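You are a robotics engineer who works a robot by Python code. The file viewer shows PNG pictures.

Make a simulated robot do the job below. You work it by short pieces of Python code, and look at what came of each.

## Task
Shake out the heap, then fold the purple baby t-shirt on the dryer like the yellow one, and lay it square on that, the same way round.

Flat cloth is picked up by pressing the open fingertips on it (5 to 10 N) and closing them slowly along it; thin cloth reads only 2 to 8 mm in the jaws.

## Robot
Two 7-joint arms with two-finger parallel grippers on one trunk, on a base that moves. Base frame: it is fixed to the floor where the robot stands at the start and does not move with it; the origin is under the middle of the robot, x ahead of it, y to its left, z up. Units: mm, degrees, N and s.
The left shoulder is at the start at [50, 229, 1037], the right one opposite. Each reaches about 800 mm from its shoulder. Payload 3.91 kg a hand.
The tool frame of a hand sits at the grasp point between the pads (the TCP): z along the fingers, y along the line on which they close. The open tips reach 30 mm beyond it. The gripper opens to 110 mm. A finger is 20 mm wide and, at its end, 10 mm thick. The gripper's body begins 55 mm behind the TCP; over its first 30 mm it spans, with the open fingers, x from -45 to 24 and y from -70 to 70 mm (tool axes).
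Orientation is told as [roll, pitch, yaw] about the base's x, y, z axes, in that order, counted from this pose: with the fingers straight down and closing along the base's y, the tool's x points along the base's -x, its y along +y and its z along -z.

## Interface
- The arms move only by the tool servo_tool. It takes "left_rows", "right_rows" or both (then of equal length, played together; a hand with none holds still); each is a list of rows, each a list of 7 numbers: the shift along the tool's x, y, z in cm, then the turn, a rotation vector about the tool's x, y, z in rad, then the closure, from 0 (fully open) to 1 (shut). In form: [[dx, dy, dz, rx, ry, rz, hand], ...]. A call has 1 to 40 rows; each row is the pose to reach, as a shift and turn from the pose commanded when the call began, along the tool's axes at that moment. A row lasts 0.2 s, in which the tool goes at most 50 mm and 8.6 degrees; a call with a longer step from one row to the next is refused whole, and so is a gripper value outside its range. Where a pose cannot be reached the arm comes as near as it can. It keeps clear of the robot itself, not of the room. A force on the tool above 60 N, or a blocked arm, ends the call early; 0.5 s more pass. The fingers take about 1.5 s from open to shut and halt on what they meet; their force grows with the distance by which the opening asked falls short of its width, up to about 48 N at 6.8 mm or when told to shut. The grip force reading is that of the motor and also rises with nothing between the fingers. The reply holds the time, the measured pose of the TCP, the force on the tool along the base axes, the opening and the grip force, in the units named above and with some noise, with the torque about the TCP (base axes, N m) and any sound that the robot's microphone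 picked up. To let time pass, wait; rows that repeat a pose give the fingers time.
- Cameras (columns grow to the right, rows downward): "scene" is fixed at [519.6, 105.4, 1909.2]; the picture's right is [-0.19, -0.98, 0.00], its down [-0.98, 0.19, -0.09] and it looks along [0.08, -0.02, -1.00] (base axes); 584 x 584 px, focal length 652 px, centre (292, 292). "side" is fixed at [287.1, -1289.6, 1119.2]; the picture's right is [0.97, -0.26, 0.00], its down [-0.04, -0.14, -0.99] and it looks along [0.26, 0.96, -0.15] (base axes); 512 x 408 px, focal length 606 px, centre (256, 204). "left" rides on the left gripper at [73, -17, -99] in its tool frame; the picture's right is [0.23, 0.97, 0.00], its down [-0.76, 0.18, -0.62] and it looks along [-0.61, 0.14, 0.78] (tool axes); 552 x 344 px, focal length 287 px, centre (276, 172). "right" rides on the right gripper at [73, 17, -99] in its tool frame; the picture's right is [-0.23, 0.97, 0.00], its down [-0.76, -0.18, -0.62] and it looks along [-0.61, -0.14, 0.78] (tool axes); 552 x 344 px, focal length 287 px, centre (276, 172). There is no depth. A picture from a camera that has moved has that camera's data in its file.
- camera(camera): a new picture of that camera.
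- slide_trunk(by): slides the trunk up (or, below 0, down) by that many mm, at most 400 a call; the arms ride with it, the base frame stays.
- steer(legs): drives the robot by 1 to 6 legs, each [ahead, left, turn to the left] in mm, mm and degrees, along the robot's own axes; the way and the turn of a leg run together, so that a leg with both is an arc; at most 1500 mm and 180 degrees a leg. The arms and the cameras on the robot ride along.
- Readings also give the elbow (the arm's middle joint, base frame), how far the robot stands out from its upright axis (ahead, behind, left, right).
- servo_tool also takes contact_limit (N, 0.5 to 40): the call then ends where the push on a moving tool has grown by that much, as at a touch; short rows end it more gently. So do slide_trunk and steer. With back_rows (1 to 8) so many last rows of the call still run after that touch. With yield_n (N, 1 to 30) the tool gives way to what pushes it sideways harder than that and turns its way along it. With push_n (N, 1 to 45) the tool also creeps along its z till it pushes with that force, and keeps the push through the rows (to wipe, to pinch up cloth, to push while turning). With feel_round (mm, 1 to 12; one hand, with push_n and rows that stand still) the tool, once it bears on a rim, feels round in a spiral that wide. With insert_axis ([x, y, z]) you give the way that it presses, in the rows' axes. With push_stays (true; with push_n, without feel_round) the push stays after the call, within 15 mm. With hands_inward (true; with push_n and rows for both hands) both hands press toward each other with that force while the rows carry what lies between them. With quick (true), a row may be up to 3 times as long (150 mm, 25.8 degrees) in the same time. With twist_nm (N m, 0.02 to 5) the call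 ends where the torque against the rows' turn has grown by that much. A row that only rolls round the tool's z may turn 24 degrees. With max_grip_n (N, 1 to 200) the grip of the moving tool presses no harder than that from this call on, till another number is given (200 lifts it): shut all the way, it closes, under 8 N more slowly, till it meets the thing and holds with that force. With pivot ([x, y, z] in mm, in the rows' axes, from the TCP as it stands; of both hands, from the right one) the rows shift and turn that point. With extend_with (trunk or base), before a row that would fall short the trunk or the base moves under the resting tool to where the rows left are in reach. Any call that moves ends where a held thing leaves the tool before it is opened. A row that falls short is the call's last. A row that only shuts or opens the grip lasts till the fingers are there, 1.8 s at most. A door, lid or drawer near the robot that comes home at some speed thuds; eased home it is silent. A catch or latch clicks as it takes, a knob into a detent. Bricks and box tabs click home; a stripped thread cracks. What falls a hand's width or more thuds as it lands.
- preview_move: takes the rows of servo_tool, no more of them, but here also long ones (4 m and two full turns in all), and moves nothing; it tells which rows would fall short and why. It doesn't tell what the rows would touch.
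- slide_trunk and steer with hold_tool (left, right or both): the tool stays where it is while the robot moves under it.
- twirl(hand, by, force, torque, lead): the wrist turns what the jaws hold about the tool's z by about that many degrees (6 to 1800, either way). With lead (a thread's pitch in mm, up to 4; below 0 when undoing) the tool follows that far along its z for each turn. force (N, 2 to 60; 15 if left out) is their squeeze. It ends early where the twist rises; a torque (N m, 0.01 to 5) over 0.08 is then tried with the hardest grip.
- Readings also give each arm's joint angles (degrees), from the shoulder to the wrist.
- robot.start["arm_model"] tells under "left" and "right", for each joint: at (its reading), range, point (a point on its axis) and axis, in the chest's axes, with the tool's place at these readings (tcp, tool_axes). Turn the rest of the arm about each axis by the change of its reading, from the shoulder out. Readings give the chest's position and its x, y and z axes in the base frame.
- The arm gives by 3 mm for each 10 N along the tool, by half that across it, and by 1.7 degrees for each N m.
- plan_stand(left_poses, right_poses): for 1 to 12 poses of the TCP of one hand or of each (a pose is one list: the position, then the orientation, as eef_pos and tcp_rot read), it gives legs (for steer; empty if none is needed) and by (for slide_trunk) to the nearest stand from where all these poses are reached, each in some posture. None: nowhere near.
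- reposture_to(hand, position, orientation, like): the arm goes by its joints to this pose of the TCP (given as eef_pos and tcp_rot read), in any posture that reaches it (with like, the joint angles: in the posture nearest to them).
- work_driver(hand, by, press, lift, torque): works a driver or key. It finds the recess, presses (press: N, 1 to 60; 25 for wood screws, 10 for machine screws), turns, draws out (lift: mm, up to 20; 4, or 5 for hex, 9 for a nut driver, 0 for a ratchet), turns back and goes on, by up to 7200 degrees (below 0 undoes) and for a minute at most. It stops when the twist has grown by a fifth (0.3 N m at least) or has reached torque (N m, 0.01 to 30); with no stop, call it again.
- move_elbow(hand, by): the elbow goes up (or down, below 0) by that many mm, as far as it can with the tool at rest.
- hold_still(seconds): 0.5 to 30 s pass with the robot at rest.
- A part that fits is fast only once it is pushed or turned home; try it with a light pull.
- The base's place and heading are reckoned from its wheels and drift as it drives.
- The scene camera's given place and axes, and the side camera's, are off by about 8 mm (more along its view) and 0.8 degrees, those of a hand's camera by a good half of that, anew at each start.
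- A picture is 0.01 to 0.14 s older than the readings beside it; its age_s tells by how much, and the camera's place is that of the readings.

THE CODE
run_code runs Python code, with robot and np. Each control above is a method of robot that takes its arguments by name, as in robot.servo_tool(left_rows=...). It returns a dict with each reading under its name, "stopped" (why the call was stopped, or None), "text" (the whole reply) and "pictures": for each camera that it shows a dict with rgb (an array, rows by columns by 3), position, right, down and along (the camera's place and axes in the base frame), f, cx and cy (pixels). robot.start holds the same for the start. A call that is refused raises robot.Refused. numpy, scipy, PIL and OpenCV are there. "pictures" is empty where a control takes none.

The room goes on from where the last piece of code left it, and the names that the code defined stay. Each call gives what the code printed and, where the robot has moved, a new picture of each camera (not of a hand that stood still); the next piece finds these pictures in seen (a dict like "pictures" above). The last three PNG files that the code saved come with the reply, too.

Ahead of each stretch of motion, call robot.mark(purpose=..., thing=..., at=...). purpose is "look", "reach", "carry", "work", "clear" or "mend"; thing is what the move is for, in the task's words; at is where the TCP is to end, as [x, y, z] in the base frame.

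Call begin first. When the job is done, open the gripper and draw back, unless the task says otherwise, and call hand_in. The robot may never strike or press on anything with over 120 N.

Request:
begin()

```text
The code runs in /workdir/runs/start0.
time_s: 0.0
left_eef_pos: [478.0, 171.2, 1155.8]
left_tcp_rot: [0.2, 0.3, 0.1]
left_ft_force: [0.0, 0.0, 0.0]
left_ft_torque: [0.0, 0.0, 0.0]
left_width: 110.0
left_grasp_force: 0.1
left_joint angles: [146.1, 19.5, -129.7, 66.5, -38.1, 100.7, -147.2]
left_elbow: [227.1, 317.9, 1276.0]
right_eef_pos: [374.8, -186.2, 1150.9]
right_tcp_rot: [0.2, -0.4, -0.2]
right_ft_force: [0.0, 0.0, 0.0]
right_ft_torque: [0.0, 0.0, 0.0]
right_width: 110.0
right_grasp_force: 0.1
right_joint angles: [154.8, 35.9, -120.5, 93.8, -40.6, 100.6, -131.4]
right_elbow: [171.0, -396.9, 1268.9]
trunk travel left (down, up): [-257.0, 246.0]
robot x, y, heading: [-1.3, 2.5, 0.2]
stands out: [530.0, 300.0, 390.0, 470.0]
chest position: [0.1, 0.0, 1036.5]
chest axes: [[1.0, 0.0, 0.0], [0.0, 1.0, 0.0], [0.0, 0.0, 1.0]]
at 0 s; pictures: scene, right, left, side
```

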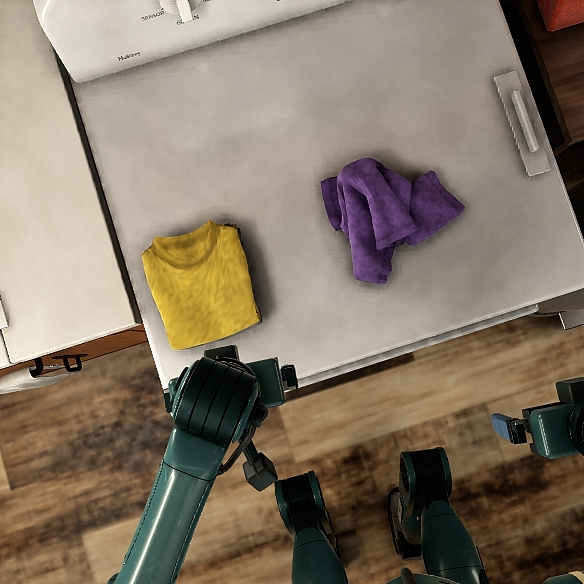

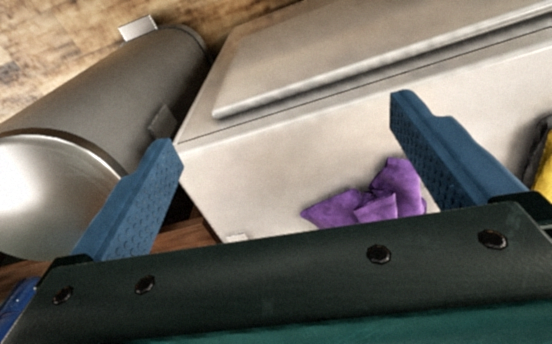

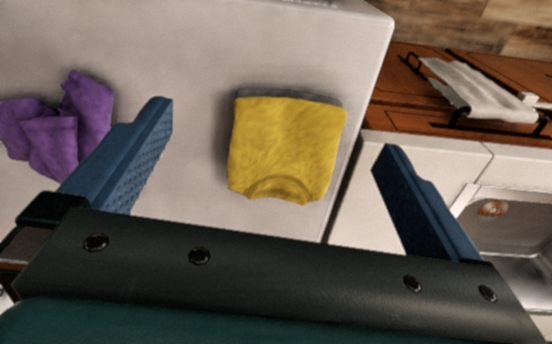

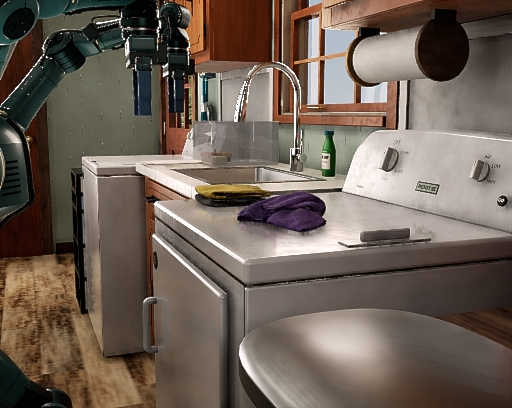

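```python
from PIL import Image
import cv2, json
S=robot.start
print(S.keys())
P=S['pictures']
for k,v in P.items():
    print(k,{a:(b if a!='rgb' else b.shape) for a,b in v.items()})
def crop(p,box,s,name):
    im=Image.fromarray(p['rgb']).crop(box); im=im.resize((im.width*s,im.height*s),Image.BICUBIC); im.save(name)
crop(P['scene'],(120,190,300,370),5,'a.png')
crop(P['scene'],(300,130,480,310),5,'b.png')
crop(P['side'],(150,150,350,260),5,'c.png')
print(S['arm_model'])
```

```text
dict_keys(['stopped', 'text', 'time_s', 'left_eef_pos', 'left_tcp_rot', 'left_ft_force', 'left_ft_torque', 'left_width', 'left_grasp_force', 'left_joint angles', 'left_elbow', 'right_eef_pos', 'right_tcp_rot', 'right_ft_force', 'right_ft_torque', 'right_width', 'right_grasp_force', 'right_joint angles', 'right_elbow', 'trunk travel left (down, up)', 'robot x, y, heading', 'stands out', 'chest position', 'chest axes', 'pictures', 'arm_model'])
scene {'position': array([ 519.6,  105.4, 1909.2]), 'right': array([-0.1918, -0.9814,  0.    ]), 'down': array([-0.9779,  0.1911, -0.085 ]), 'along': array([ 0.0834, -0.0163, -0.9964]), 'f': 651.5, 'cx': 292.0, 'cy': 292.0, 'age_s': 0.098, 'rgb': (584, 584, 3)}
right {'position': array([ 301.3, -169.1, 1249.5]), 'right': array([0.2308, 0.973 , 0.0037]), 'down': array([ 0.7576, -0.1821,  0.6268]), 'along': array([ 0.6106, -0.1418, -0.7792]), 'f': 287.3, 'cx': 276.0, 'cy': 172.0, 'age_s': 0.026, 'rgb': (344, 552, 3)}
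left {'position': array([ 405.5,  153.2, 1256.6]), 'right': array([-0.2283,  0.9736,  0.0037]), 'down': array([0.765 , 0.1771, 0.6191]), 'along': array([ 0.6021,  0.1443, -0.7852]), 'f': 287.3, 'cx': 276.0, 'cy': 172.0, 'age_s': 0.052, 'rgb': (344, 552, 3)}
side {'position': array([  287.1, -1289.6,  1119.2]), 'right': array([ 0.9658, -0.2594,  0.    ]), 'down': array([-0.0379, -0.1412, -0.9893]), 'along': array([ 0.2566,  0.9554, -0.1462]), 'f': 605.8, 'cx': 256.0, 'cy': 204.0, 'age_s': 0.087, 'rgb': (408, 512, 3)}
{'left': {'at': [146.09, 19.53, -129.72, 66.52, -38.07, 100.7, -147.16], 'range': [[-66.0, 170.0], [-23.0, 147.0], [-147.0, 147.0], [2.0, 144.0], [-164.0, 164.0], [-115.0, 115.0], [-172.0, 172.0]], 'point': [[50.0, 164.6, 0.0], [50.0, 229.0, 0.0], [98.9, 260.1, 72.7], [226.5, 318.1, 239.6], [310.2, 279.0, 272.4], [479.0, 170.5, 309.2], [478.7, 170.7, 254.2]], 'axis': [[0.0, -1.0, 0.0], [-0.8299, 0.0, 0.5579], [-0.5258, -0.3343, -0.7822], [0.5192, 0.6023, -0.6064], [-0.8275, 0.5318, -0.1803], [0.5406, 0.8413, 0.0001], [0.0046, -0.0031, 1.0]], 'slides': [False, False, False, False, False, False, False], 'tcp': [478.1, 171.1, 119.2], 'tool_axes': [[-1.0, -0.002, 0.0046], [-0.002, 1.0, 0.0031], [-0.0046, 0.0031, -1.0]]}, 'right': {'at': [154.76, 35.86, -120.53, 93.78, -40.6, 100.63, -131.38], 'range': [[-66.0, 170.0], [-23.0, 147.0], [-147.0, 147.0], [2.0, 144.0], [-164.0, 164.0], [-115.0, 115.0], [-172.0, 172.0]], 'point': [[50.0, -164.6, 0.0], [50.0, -229.0, 0.0], [82.1, -283.5, 68.2], [170.6, -396.7, 232.0], [240.8, -336.9, 265.3], [373.5, -186.9, 304.3], [373.9, -186.7, 249.3]], 'axis': [[0.0, -1.0, 0.0], [0.9046, 0.0, -0.4263], [0.3455, -0.5859, 0.7331], [-0.6523, 0.4117, 0.6364], [0.6504, 0.7351, 0.1911], [-0.7485, 0.6631, -0.0031], [0.0068, 0.003, -1.0]],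 'slides': [False, False, False, False, False, False, False], 'tcp': [374.8, -186.3, 114.3], 'tool_axes': [[-1.0, 0.0028, -0.0068], [0.0028, 1.0, 0.003], [0.0068, 0.003, -1.0]]}}
at 0 s; pictures: a.png, b.png, c.png
```

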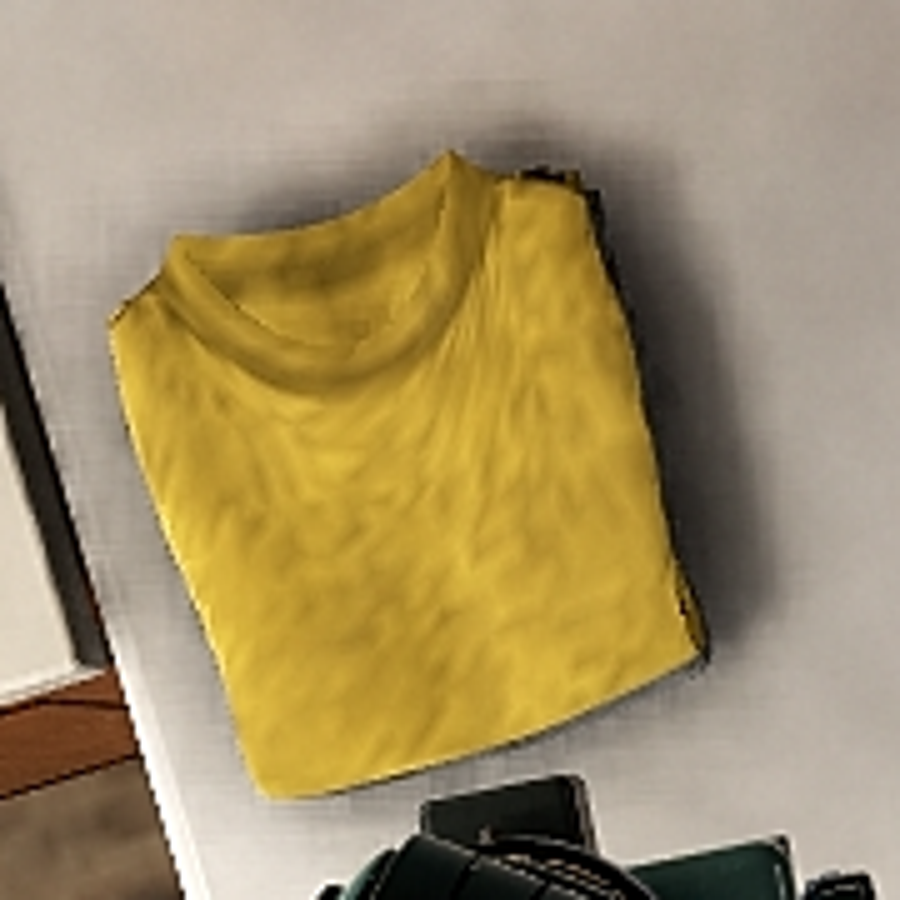

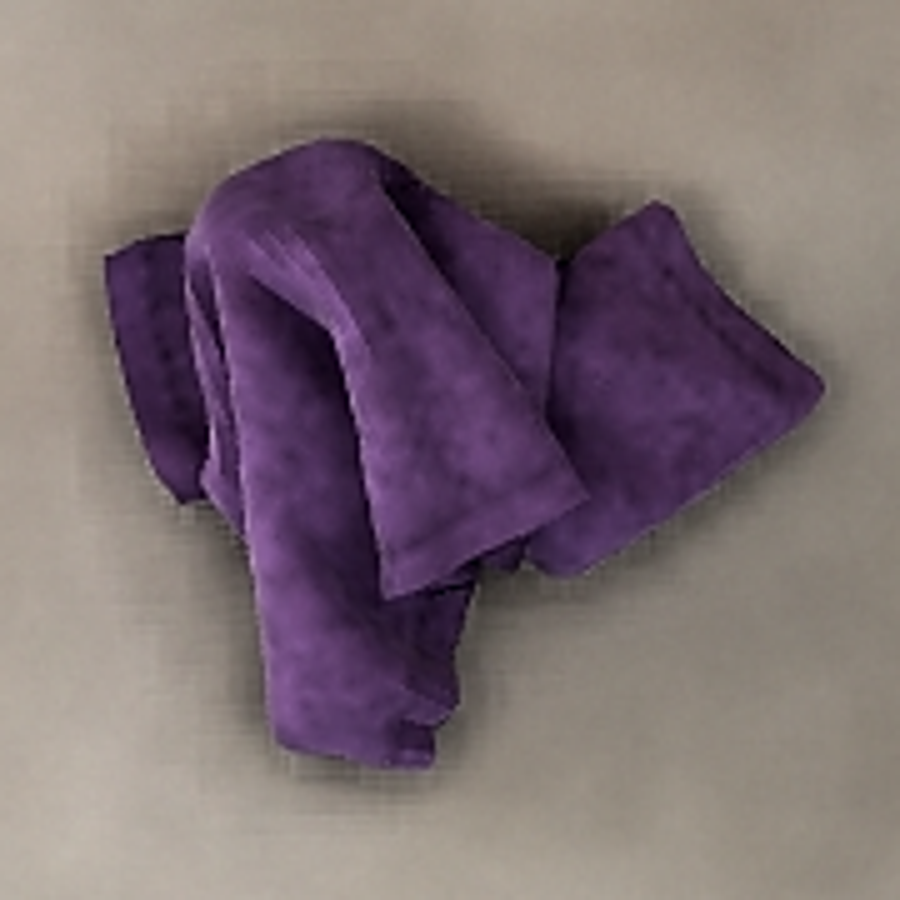

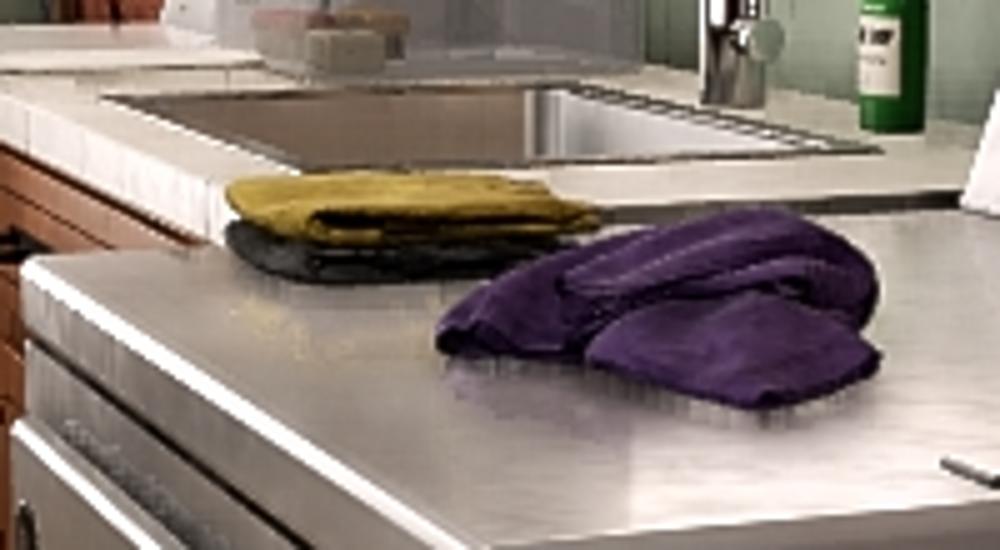

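```python
def ray(p,u,v):
    d=p['along']+p['right']*(u-p['cx'])/p['f']+p['down']*(v-p['cy'])/p['f']
    return np.array(p['position'],float),d/np.linalg.norm(d)
def onz(p,u,v,z):
    o,d=ray(p,u,v); return o+d*(z-o[2])/d[2]
def tri(*obs):
    A=np.zeros((3,3));b=np.zeros(3);R=[ray(*o) for o in obs]
    for o,d in R:
        M=np.eye(3)-np.outer(d,d);A+=M;b+=M@o
    x=np.linalg.solve(A,b)
    return x.round(1),[round(float(np.linalg.norm((np.eye(3)-np.outer(d,d))@(x-o))),1) for o,d in R]
def proj(p,X):
    r=np.array(X,float)-p['position']; z=r@p['along']
    return np.array([p['cx']+p['f']*(r@p['right'])/z,p['cy']+p['f']*(r@p['down'])/z])
sc,sd,L,Rr=P['scene'],P['side'],P['left'],P['right']
print('purple tip',tri((sc,465,207),(sd,302,231),(Rr,301,213)))
print('purple tip',tri((sc,465,207),(sd,302,231)))
print('purple near',tri((sc,386,283),(sd,238,220),(L,72,69)))
print('yellow near right',tri((sc,260,321),(L,236,98)))
print('yellow near left',tri((sc,172,349),(L,347,110)))
print('yellow collar r',tri((sc,210,220),(L,249,199)))
print('yellow collar l',tri((sc,155,238),(L,303,204)))
print('dryer corner',tri((sd,155,202),(L,393,20)))
print('dryer corner R',tri((sd,247,260),(Rr,180,147)))
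crop(L,(200,60,380,230),5,'a.png')
crop(L,(0,50,160,200),6,'b.png')
crop(Rr,(280,130,450,240),6,'c.png')
```

```text
purple tip (array([ 677.1, -206.7,  898. ]), [7.1, 7.2, 4.7])
purple tip (array([ 677.7, -202.2,  897.7]), [6.4, 6.4])
purple near (array([582.4, -59.9, 898.6]), [7.9, 4.3, 4.6])
yellow near right (array([568.4, 142.7, 905.6]), [3.3, 3.3])
yellow near left (array([552.9, 287.4, 901.2]), [0.1, 0.1])
yellow collar r (array([738.1, 189.5, 909. ]), [3.1, 3.1])
yellow collar l (array([726.7, 278.9, 910.9]), [2.3, 2.3])
dryer corner (array([439.6, 300. , 891.8]), [0.2, 0.2])
dryer corner R (array([ 513.5, -368.8,  884.5]), [6.8, 6.8])
at 0 s; pictures: a.png, b.png, c.png
```

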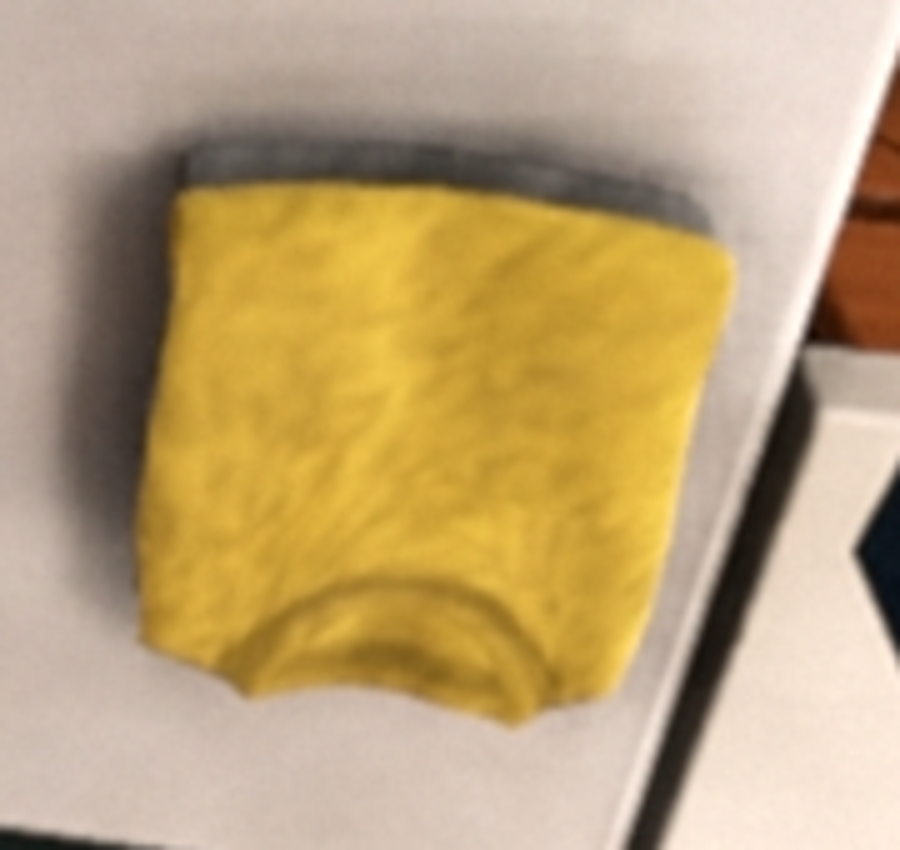

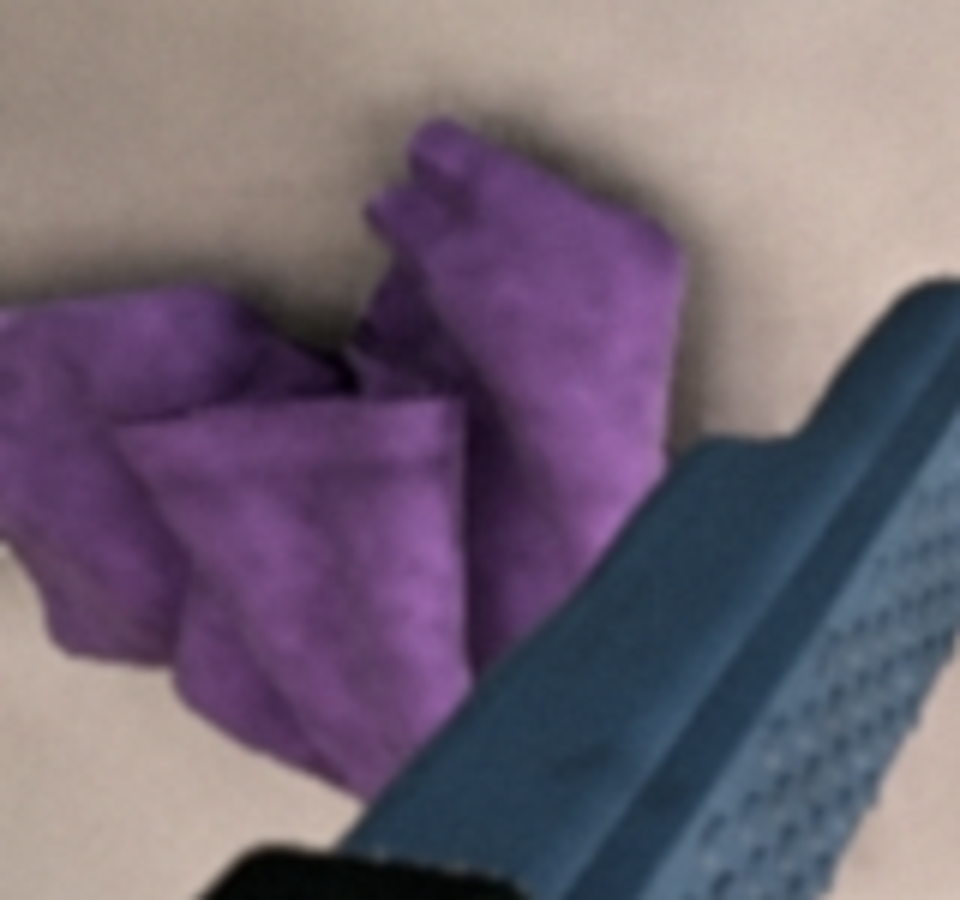

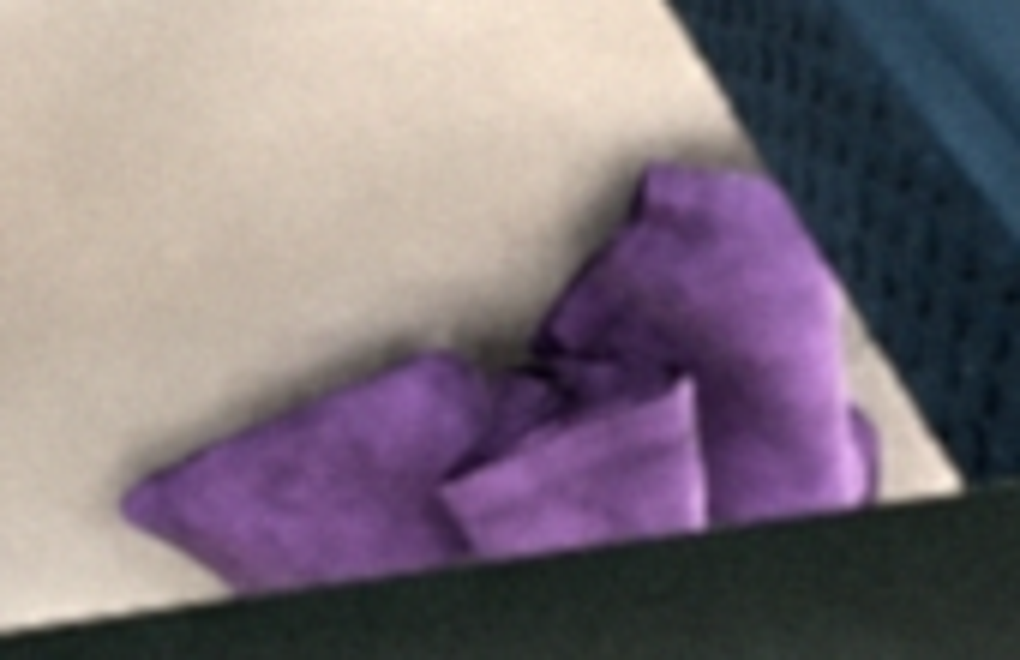

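```python
def ortho(p,z,xr=(400,1050),yr=(-420,380),s=1.3,name='o.png',grid=50,pts=None):
    W=int((yr[1]-yr[0])*s);H=int((xr[1]-xr[0])*s)
    ys=yr[1]-np.arange(W)/s; xs=xr[1]-np.arange(H)/s
    X,Y=np.meshgrid(xs,ys,indexing='ij')
    r=np.stack([X,Y,np.full_like(X,z)],-1)-p['position']
    d=r@p['along']; u=p['cx']+p['f']*(r@p['right'])/d; v=p['cy']+p['f']*(r@p['down'])/d
    u[d<=0]=-10
    im=cv2.remap(p['rgb'],(u-0.5).astype('f4'),(v-0.5).astype('f4'),cv2.INTER_CUBIC)
    if grid:
        ov=im.copy()
        for x in range(int(np.ceil(xr[0]/grid)*grid),xr[1]+1,grid):
            r_=int((xr[1]-x)*s);cv2.line(ov,(0,r_),(W,r_),(0,255,255),1);cv2.putText(im,str(x),(2,r_-2),0,0.45,(255,0,0),1);cv2.putText(ov,str(x),(2,r_-2),0,0.45,(255,0,0),1)
        for y in range(int(np.ceil(yr[0]/grid)*grid),yr[1]+1,grid):
            c=int((yr[1]-y)*s);cv2.line(ov,(c,0),(c,H),(0,255,255),1);cv2.putText(im,str(y),(c+2,12),0,0.45,(255,0,0),1);cv2.putText(ov,str(y),(c+2,12),0,0.45,(255,0,0),1)
        im=cv2.addWeighted(im,0.75,ov,0.25,0)
    for q in (pts or []):
        cv2.circle(im,(int((yr[1]-q[1])*s),int((xr[1]-q[0])*s)),4,(0,255,0),-1)
    if name: Image.fromarray(im).save(name)
    return im
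ortho(sc,890,xr=(400,1100),yr=(-450,400),name='a.png')
ortho(L,905,xr=(480,800),yr=(-200,350),s=2,name='b.png')
ortho(sc,905,xr=(480,800),yr=(-200,350),s=2,name='c.png');
```

```text
at 0 s; pictures: a.png, b.png, c.png
```

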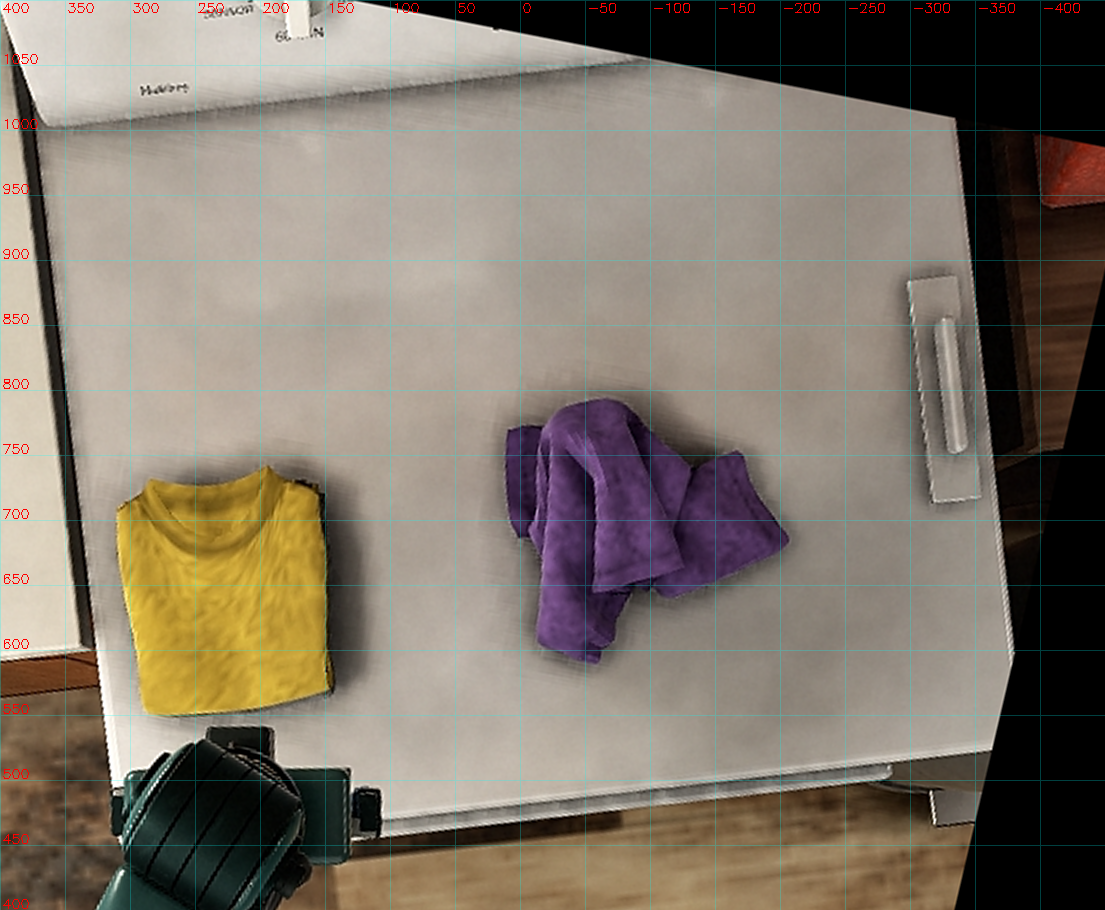

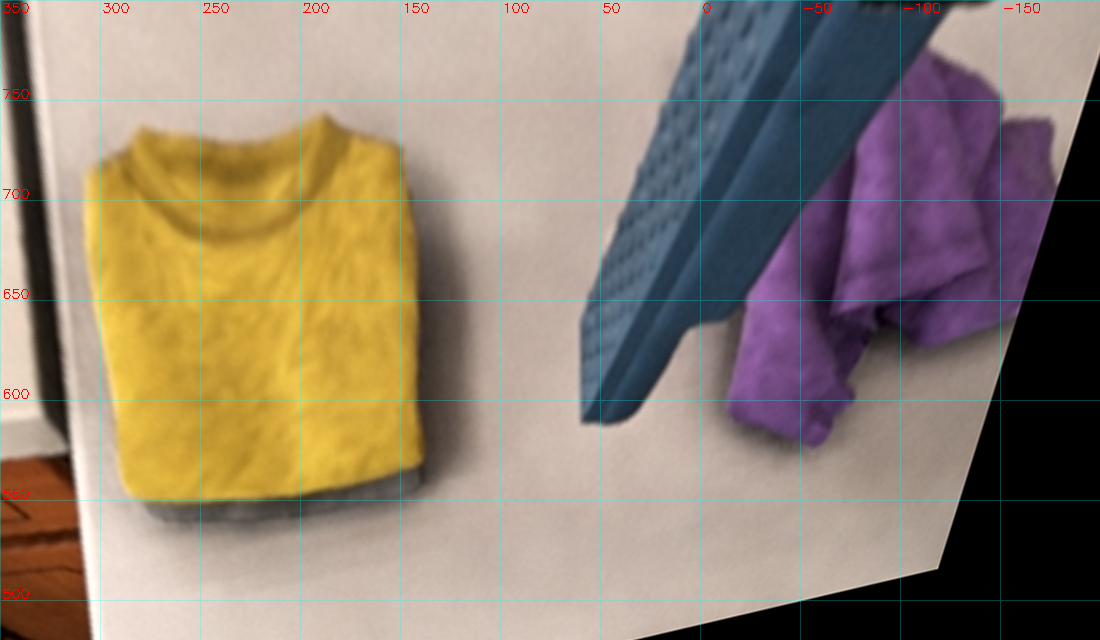

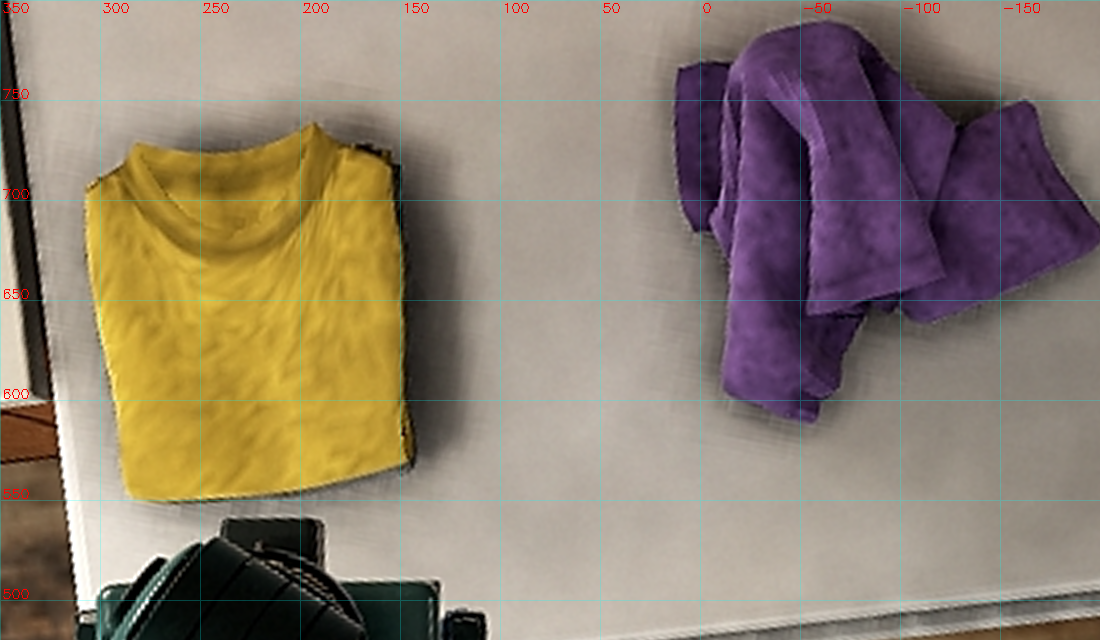

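```python
for z in (100,200,300,400): print(z,onz(sc,298,474,z).round(),onz(sc,424,449,z).round())
for x in (700,750,800,850,900,950):
    r=robot.plan_stand(left_poses=[[x,100,920,0,0,6],[560,200,950,0,0,6]],right_poses=[[x,-200,920,0,0,6],[560,-200,920,0,0,6]])
    print(x,r.get('text') if isinstance(r,dict) else r)
crop(sd,(0,0,256,408),3,'a.png')
im=Image.fromarray(sc['rgb']).crop((300,140,480,300)).resize((1080,960),Image.LANCZOS)
a=np.array(im).astype(float); a=(a/160).clip(0,1)**0.8*255
Image.fromarray(a.astype('u1')).save('b.png')
im=Image.fromarray(sd['rgb']).crop((230,180,335,240)).resize((1050,600),Image.LANCZOS)
a=np.array(im).astype(float); a=(a/130).clip(0,1)**0.7*255
Image.fromarray(a.astype('u1')).save('c.png')
```

```text
100 [180. 155. 100.] [ 180. -195.  100.]
200 [199. 152. 200.] [ 198. -179.  200.]
300 [217. 150. 300.] [ 217. -162.  300.]
400 [236. 147. 400.] [ 236. -146.  400.]
700 legs: [[150.0, -225.0, 0.0]]
by: 100.0
750 legs: None
by: None
800 legs: None
by: None
850 legs: None
by: None
900 legs: None
by: None
950 legs: None
by: None
at 0 s; pictures: scene, side, a.png, b.png, c.png
```

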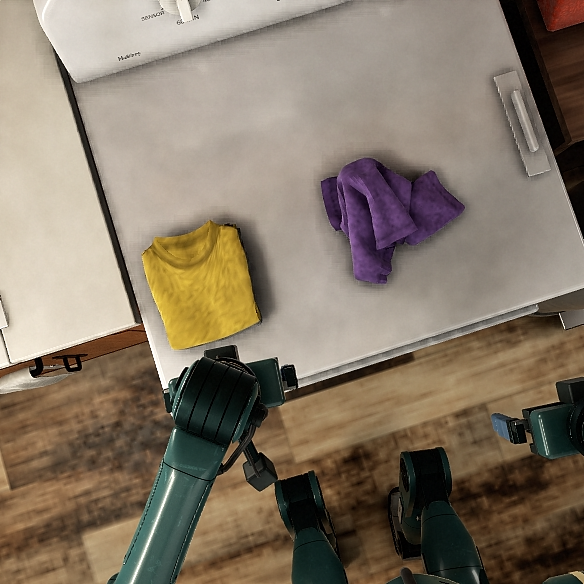

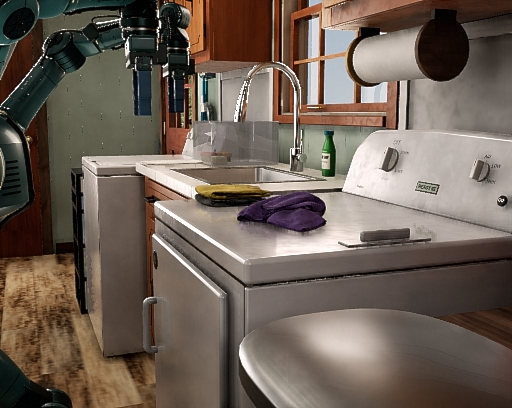

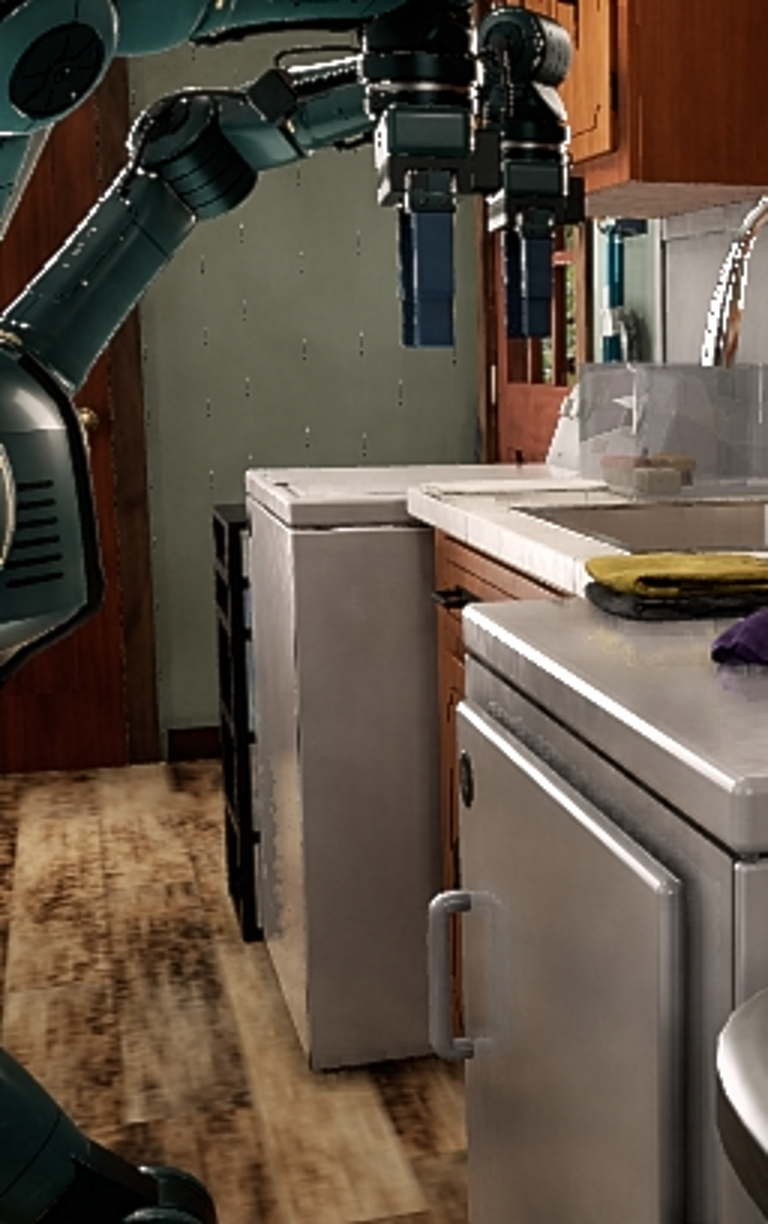

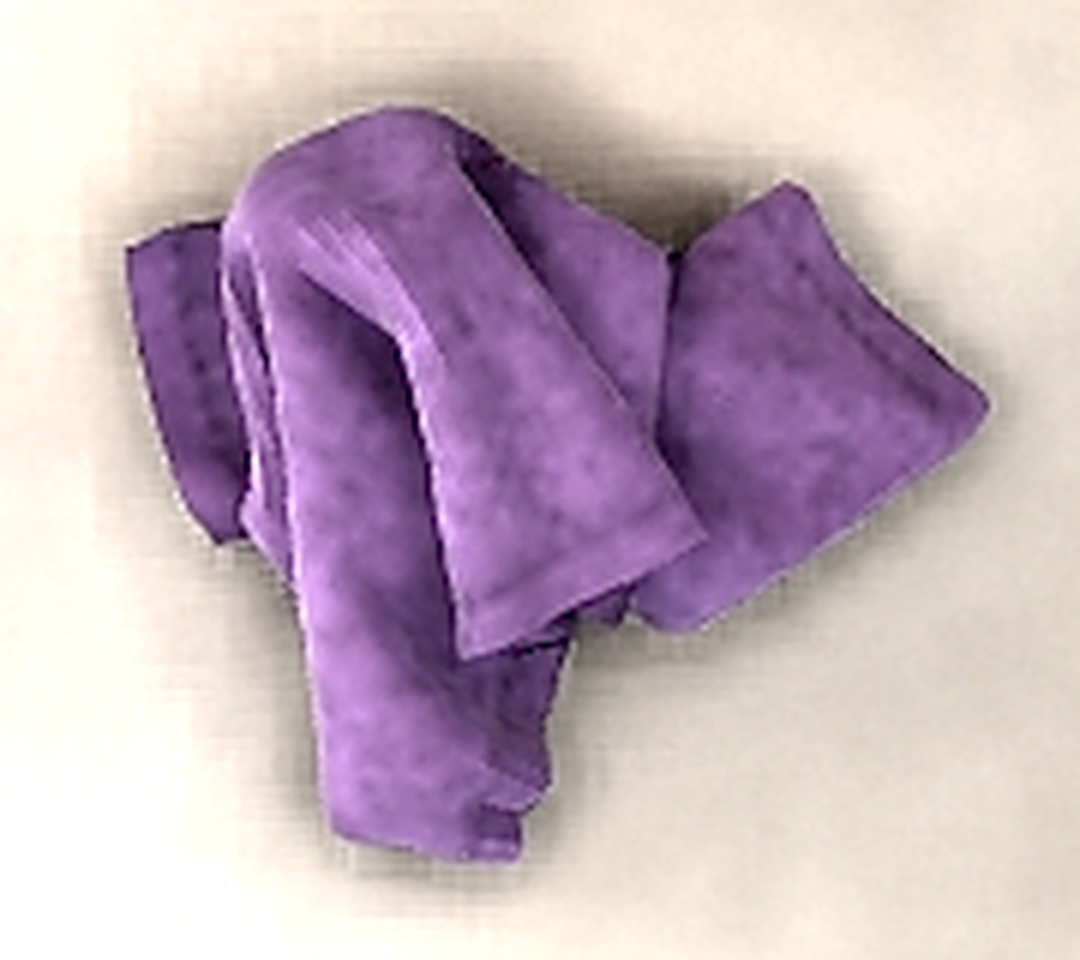

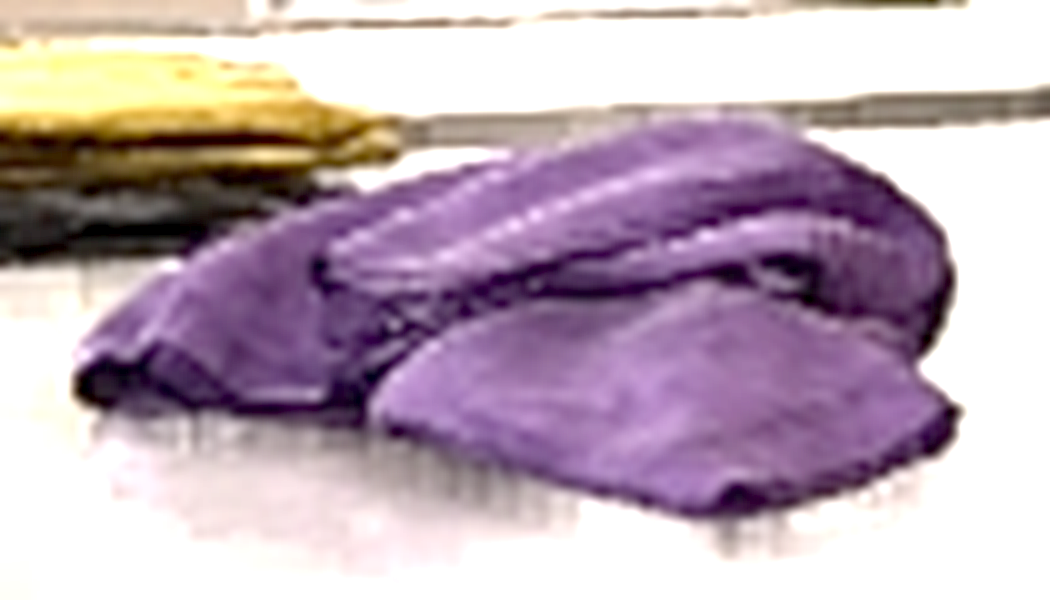

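```python
from scipy.spatial.transform import Rotation as Rot, Slerp, RotationSpline
from scipy.interpolate import CubicSpline, PchipInterpolator
from scipy.optimize import least_squares
R0=np.diag([-1.,1,-1])
def rpy2R(r): return Rot.from_euler('xyz',r,degrees=True).as_matrix()@R0
def R2rpy(R): return Rot.from_matrix(R@R0).as_euler('xyz',degrees=True)
AM=S['arm_model']
def fk(h,q,full=False):
    m=AM[h];R=np.eye(3);t=np.zeros(3);pts=[]
    for i in range(7):
        a=np.array(m['axis'][i]);a=a/np.linalg.norm(a);p=np.array(m['point'][i])
        pts.append(R@p+t)
        Ri=Rot.from_rotvec(a*np.radians(q[i]-m['at'][i])).as_matrix()
        t=R@(p-Ri@p)+t;R=R@Ri
    T=np.array(m['tool_axes']).T
    if full: return R@np.array(m['tcp'])+t,R@T,pts
    return R@np.array(m['tcp'])+t,R@T
def ik(h,pos,R,chest,Rc,q0=None,margin=3):
    m=AM[h];rg=np.array(m['range']);q0=np.array(m['at'] if q0 is None else q0,float)
    lo=rg[:,0]+margin;hi=rg[:,1]-margin;lo[3]=12
    q0=np.clip(q0,lo+.01,hi-.01)
    pc=Rc.T@(np.array(pos)-chest);Rt=Rc.T@R
    def f(q):
        p,Rr_=fk(h,q);return np.r_[p-pc,200*Rot.from_matrix(Rt.T@Rr_).as_rotvec(),0.01*(q-q0)]
    s=least_squares(f,q0,bounds=(lo,hi),max_nfev=60)
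    return s.x,np.linalg.norm(s.fun[:6])
print('sleeve top corner',tri((sc,417.3,230.5),(L,19.5,121.5),(Rr,353.5,211),(sd,273,209)))
print('sleeve under corner',tri((sc,377,249.5),(L,77,116.5),(Rr,394.5,193),(sd,262,206)))
print('sleeve top corner',tri((sc,417.3,230.5),(L,19.5,121.5),(Rr,353.5,211)))
print('sleeve under corner',tri((sc,377,249.5),(L,77,116.5),(Rr,394.5,193)))
print('door corner',tri((sc,538,311),(sd,224,294),(Rr,214,115)))
print('lint corner',tri((sc,529,177),(sd,348,247)), tri((sc,552,170),(sd,348,247)),tri((sc,529,177),(sd,338,243)))
print(onz(sc,300,379,890),onz(sc,584,288,890))
```

```text
sleeve top corner (array([ 649.1, -119.5,  931.8]), [8.9, 1.1, 8.0, 11.9])
sleeve under corner (array([636. , -54.9, 923.8]), [6.7, 4.9, 5.9, 4.1])
sleeve top corner (array([ 655.7, -121.7,  928.7]), [5.9, 4.8, 4.5])
sleeve under corner (array([640. , -56.1, 918.4]), [5.0, 5.7, 4.6])
door corner (array([ 496.6, -315.1,  817.7]), [5.3, 3.9, 4.4])
lint corner (array([ 714.8, -319.1,  887.1]), [1.3, 1.3]) (array([ 709.5, -349.9,  896.3]), [6.7, 6.7]) (array([ 706.1, -312.4,  895.5]), [6.1, 6.1])
[469.49516295 102.53597718 890.        ] [ 523.12046505 -362.64332221  890.        ]
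at 0 s; pictures: none, as the robot has not moved
```

```python
for dz in (0,60,120):
    ch=np.array([0,0,1036.5+dz]);print('trunk',dz)
    for pos,rp in [([330,-100,920],[0,0,0]),([330,50,920],[0,0,0]),([560,-100,920],[0,0,0]),([560,50,920],[0,0,0]),([650,-150,915],[0,-30,0]),([650,50,915],[0,-30,0]),([600,-180,1290],[0,-60,0]),([450,-180,1300],[0,-20,0]),([330,-180,930],[0,-45,0]),([330,-180,930],[0,30,0]),([450,-150,920],[0,-45,90]),([280,-100,905],[0,-80,0])]:
        q,e=ik('right',pos,rpy2R(rp),ch,np.eye(3))
        print(pos,rp,q.round(),round(e,1))
```

```text
trunk 0
[330, -100, 920] [0, 0, 0] [ 139.   27. -126.  125.  -56.   62. -105.] 0.0
[330, 50, 920] [0, 0, 0] [ 137.   -1. -119.  105.  -44.   58. -100.] 0.0
[560, -100, 920] [0, 0, 0] [ 118.   12. -127.   67.  -52.   76. -139.] 0.0
[560, 50, 920] [0, 0, 0] [ 111.  -12. -125.   41.  -47.   83. -136.] 0.0
[650, -150, 915] [0, -30, 0] [ 119.   18. -133.   73.  -76.   48. -130.] 0.0
[650, 50, 915] [0, -30, 0] [ 112.  -13. -132.   45.  -65.   56. -126.] 0.0
[600, -180, 1290] [0, -60, 0] [ 151.   24. -125.   70.  -76.   58. -138.] 0.0
[450, -180, 1300] [0, -20, 0] [ 156.   19. -119.   56.  -49.  106. -149.] 0.0
[330, -180, 930] [0, -45, 0] [ 159.   26. -144.  141.  -94.   48.  -79.] 64.3
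[330, -180, 930] [0, 30, 0] [ 131.   37. -131.  110.  -38.   87. -130.] 0.0
[450, -150, 920] [0, -45, 90] [ 133.   49. -144.  128. -106.   11. -169.] 100.4
[280, -100, 905] [0, -80, 0] [ 124.  -20. -124.  141. -115.  112.   -9.] 69.3
trunk 60
[330, -100, 920] [0, 0, 0] [ 130.   25. -129.  127.  -68.   56.  -98.] 0.0
[330, 50, 920] [0, 0, 0] [ 130.   -4. -123.  107.  -52.   51.  -95.] 0.0
[560, -100, 920] [0, 0, 0] [ 113.   12. -129.   69.  -55.   70. -138.] 0.0
[560, 50, 920] [0, 0, 0] [ 106.  -12. -127.   43.  -49.   77. -135.] 0.0
[650, -150, 915] [0, -30, 0] [ 113.   18. -135.   74.  -82.   43. -124.] 0.0
[650, 50, 915] [0, -30, 0] [ 106.  -14. -135.   46.  -69.   51. -122.] 0.0
[600, -180, 1290] [0, -60, 0] [ 149.   29. -125.   83.  -86.   54. -127.] 0.0
[450, -180, 1300] [0, -20, 0] [ 156.   27. -119.   74.  -51.   97. -141.] 0.0
[330, -180, 930] [0, -45, 0] [ 141.   21. -144.  141. -117.   54.  -58.] 69.2
[330, -180, 930] [0, 30, 0] [ 124.   36. -134.  111.  -44.   79. -130.] 0.0
[450, -150, 920] [0, -45, 90] [ 122.   49. -144.  124. -114.    8. -169.] 87.9
[280, -100, 905] [0, -80, 0] [ 112.  -20. -138.  141. -131.  112.   -5.] 60.7
trunk 120
[330, -100, 920] [0, 0, 0] [ 118.   25. -130.  126.  -82.   54.  -90.] 0.0
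[330, 50, 920] [0, 0, 0] [ 123.   -7. -127.  106.  -61.   46.  -90.] 0.0
[560, -100, 920] [0, 0, 0] [ 106.   11. -131.   68.  -58.   64. -137.] 0.0
[560, 50, 920] [0, 0, 0] [  99.  -13. -129.   42.  -52.   72. -134.] 0.0
[650, -150, 915] [0, -30, 0] [ 106.   16. -136.   72.  -89.   39. -119.] 0.0
[650, 50, 915] [0, -30, 0] [  99.  -15. -138.   43.  -72.   47. -120.] 0.0
[600, -180, 1290] [0, -60, 0] [ 145.   33. -124.   92.  -98.   53. -117.] 0.0
[450, -180, 1300] [0, -20, 0] [ 154.   32. -121.   88.  -54.   89. -135.] 0.0
[330, -180, 930] [0, -45, 0] [ 116.   22. -144.  141. -143.   73.  -44.] 57.2
[330, -180, 930] [0, 30, 0] [ 116.   34. -136.  110.  -49.   73. -130.] 0.0
[450, -150, 920] [0, -45, 90] [ 112.   48. -144.  119. -122.    3. -169.] 76.1
[280, -100, 905] [0, -80, 0] [ 104.  -20. -144.  141. -138.  112.   -3.] 57.3
at 0 s; pictures: none, as the robot has not moved
```

```python
def show(r,keys=('eef_pos','tcp_rot','ft_force','width','grasp_force','joint angles')):
    global last
    last=r
    print('t',r.get('time_s'),'stopped',r.get('stopped'))
    for h in ('left','right'):
        print(' ',h,*[f"{k}={r.get(h+'_'+k)}" for k in keys])
    ex=[l for l in r['text'].split('\n') if not l.startswith(('left_','right_','time_s','chest','stands','trunk','robot x'))]
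    if ex: print('  ',ex)
robot.mark(purpose='reach',thing='purple baby t-shirt',at=[655,100,1215])
r=robot.slide_trunk(by=60)
r=robot.steer(legs=[[192,-101,6.3]])
print(r['text']);last=r
```

```text
time_s: 9.0
left_eef_pos: [607.7, 141.1, 1215.5]
left_tcp_rot: [0.2, 0.3, 4.8]
left_ft_force: [-0.3, 0.3, -0.3]
left_ft_torque: [-0.04, -0.04, -0.01]
left_width: 110.0
left_grasp_force: 0.0
left_joint angles: [146.1, 19.5, -129.9, 66.6, -38.0, 100.6, -147.2]
left_elbow: [343.8, 267.1, 1337.0]
right_eef_pos: [534.1, -223.6, 1210.5]
right_tcp_rot: [0.2, -0.4, 4.5]
right_ft_force: [0.1, -0.2, -0.3]
right_ft_torque: [0.02, 0.01, 0.01]
right_width: 110.0
right_grasp_force: 0.0
right_joint angles: [154.8, 35.9, -120.7, 93.9, -40.6, 100.5, -131.5]
right_elbow: [347.0, -450.0, 1328.9]
trunk travel left (down, up): [-317.0, 186.0]
robot x, y, heading: [145.0, -68.7, 4.6]
stands out: [530.0, 300.0, 390.0, 470.0]
chest position: [145.1, -68.5, 1097.1]
chest axes: [[0.9966, 0.0819, -0.0004], [-0.0819, 0.9966, 0.0002], [0.0004, -0.0001, 1.0]]
stops so far: 1
stopped in leg 1: the robot was blocked (base on something outside, ahead, 0.35 m up); the commanded pose is now the measured one
at 9 s; pictures: scene, right, left, side
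```

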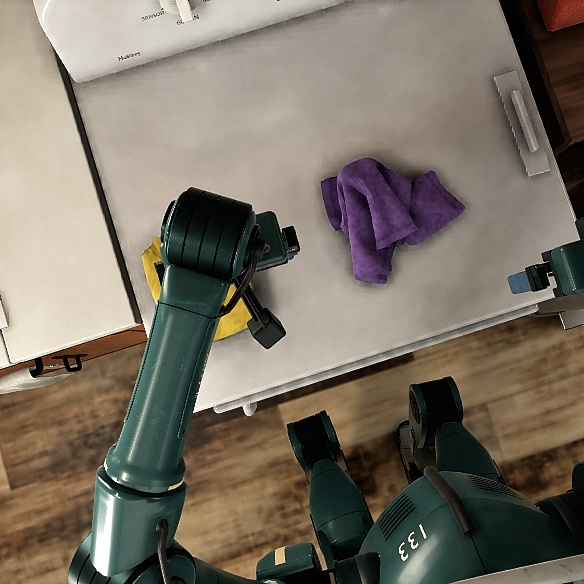

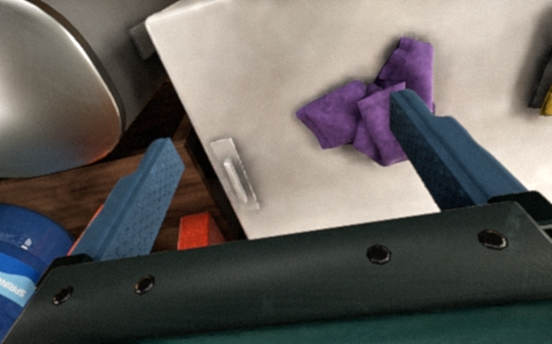

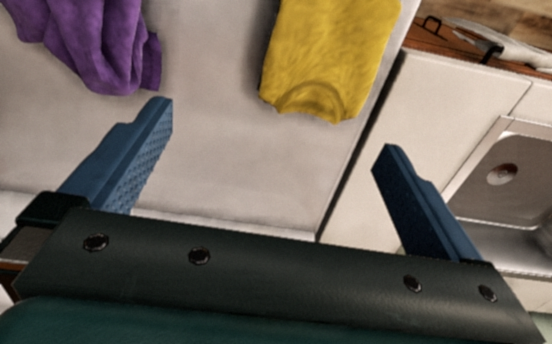

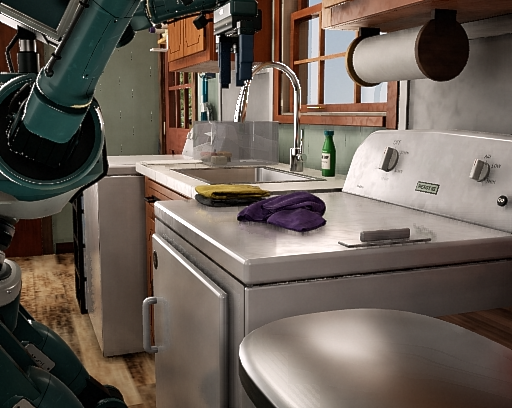

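```python
def enh(p,box,s,name,top=170,g=0.8):
    im=Image.fromarray(p['rgb']).crop(box); im=im.resize((int(im.width*s),int(im.height*s)),Image.LANCZOS)
    a=np.array(im).astype(float); a=(a/top).clip(0,1)**g*255
    Image.fromarray(a.astype('u1')).save(name)
P1=dict(seen)
enh(P1['right'],(285,25,450,180),6,'a.png',200)
enh(P1['left'],(0,0,180,110),6,'b.png',200)
ortho(P1['right'],895,xr=(480,850),yr=(-380,150),s=2,name='c.png');
```

```text
at 9 s; pictures: a.png, b.png, c.png
```

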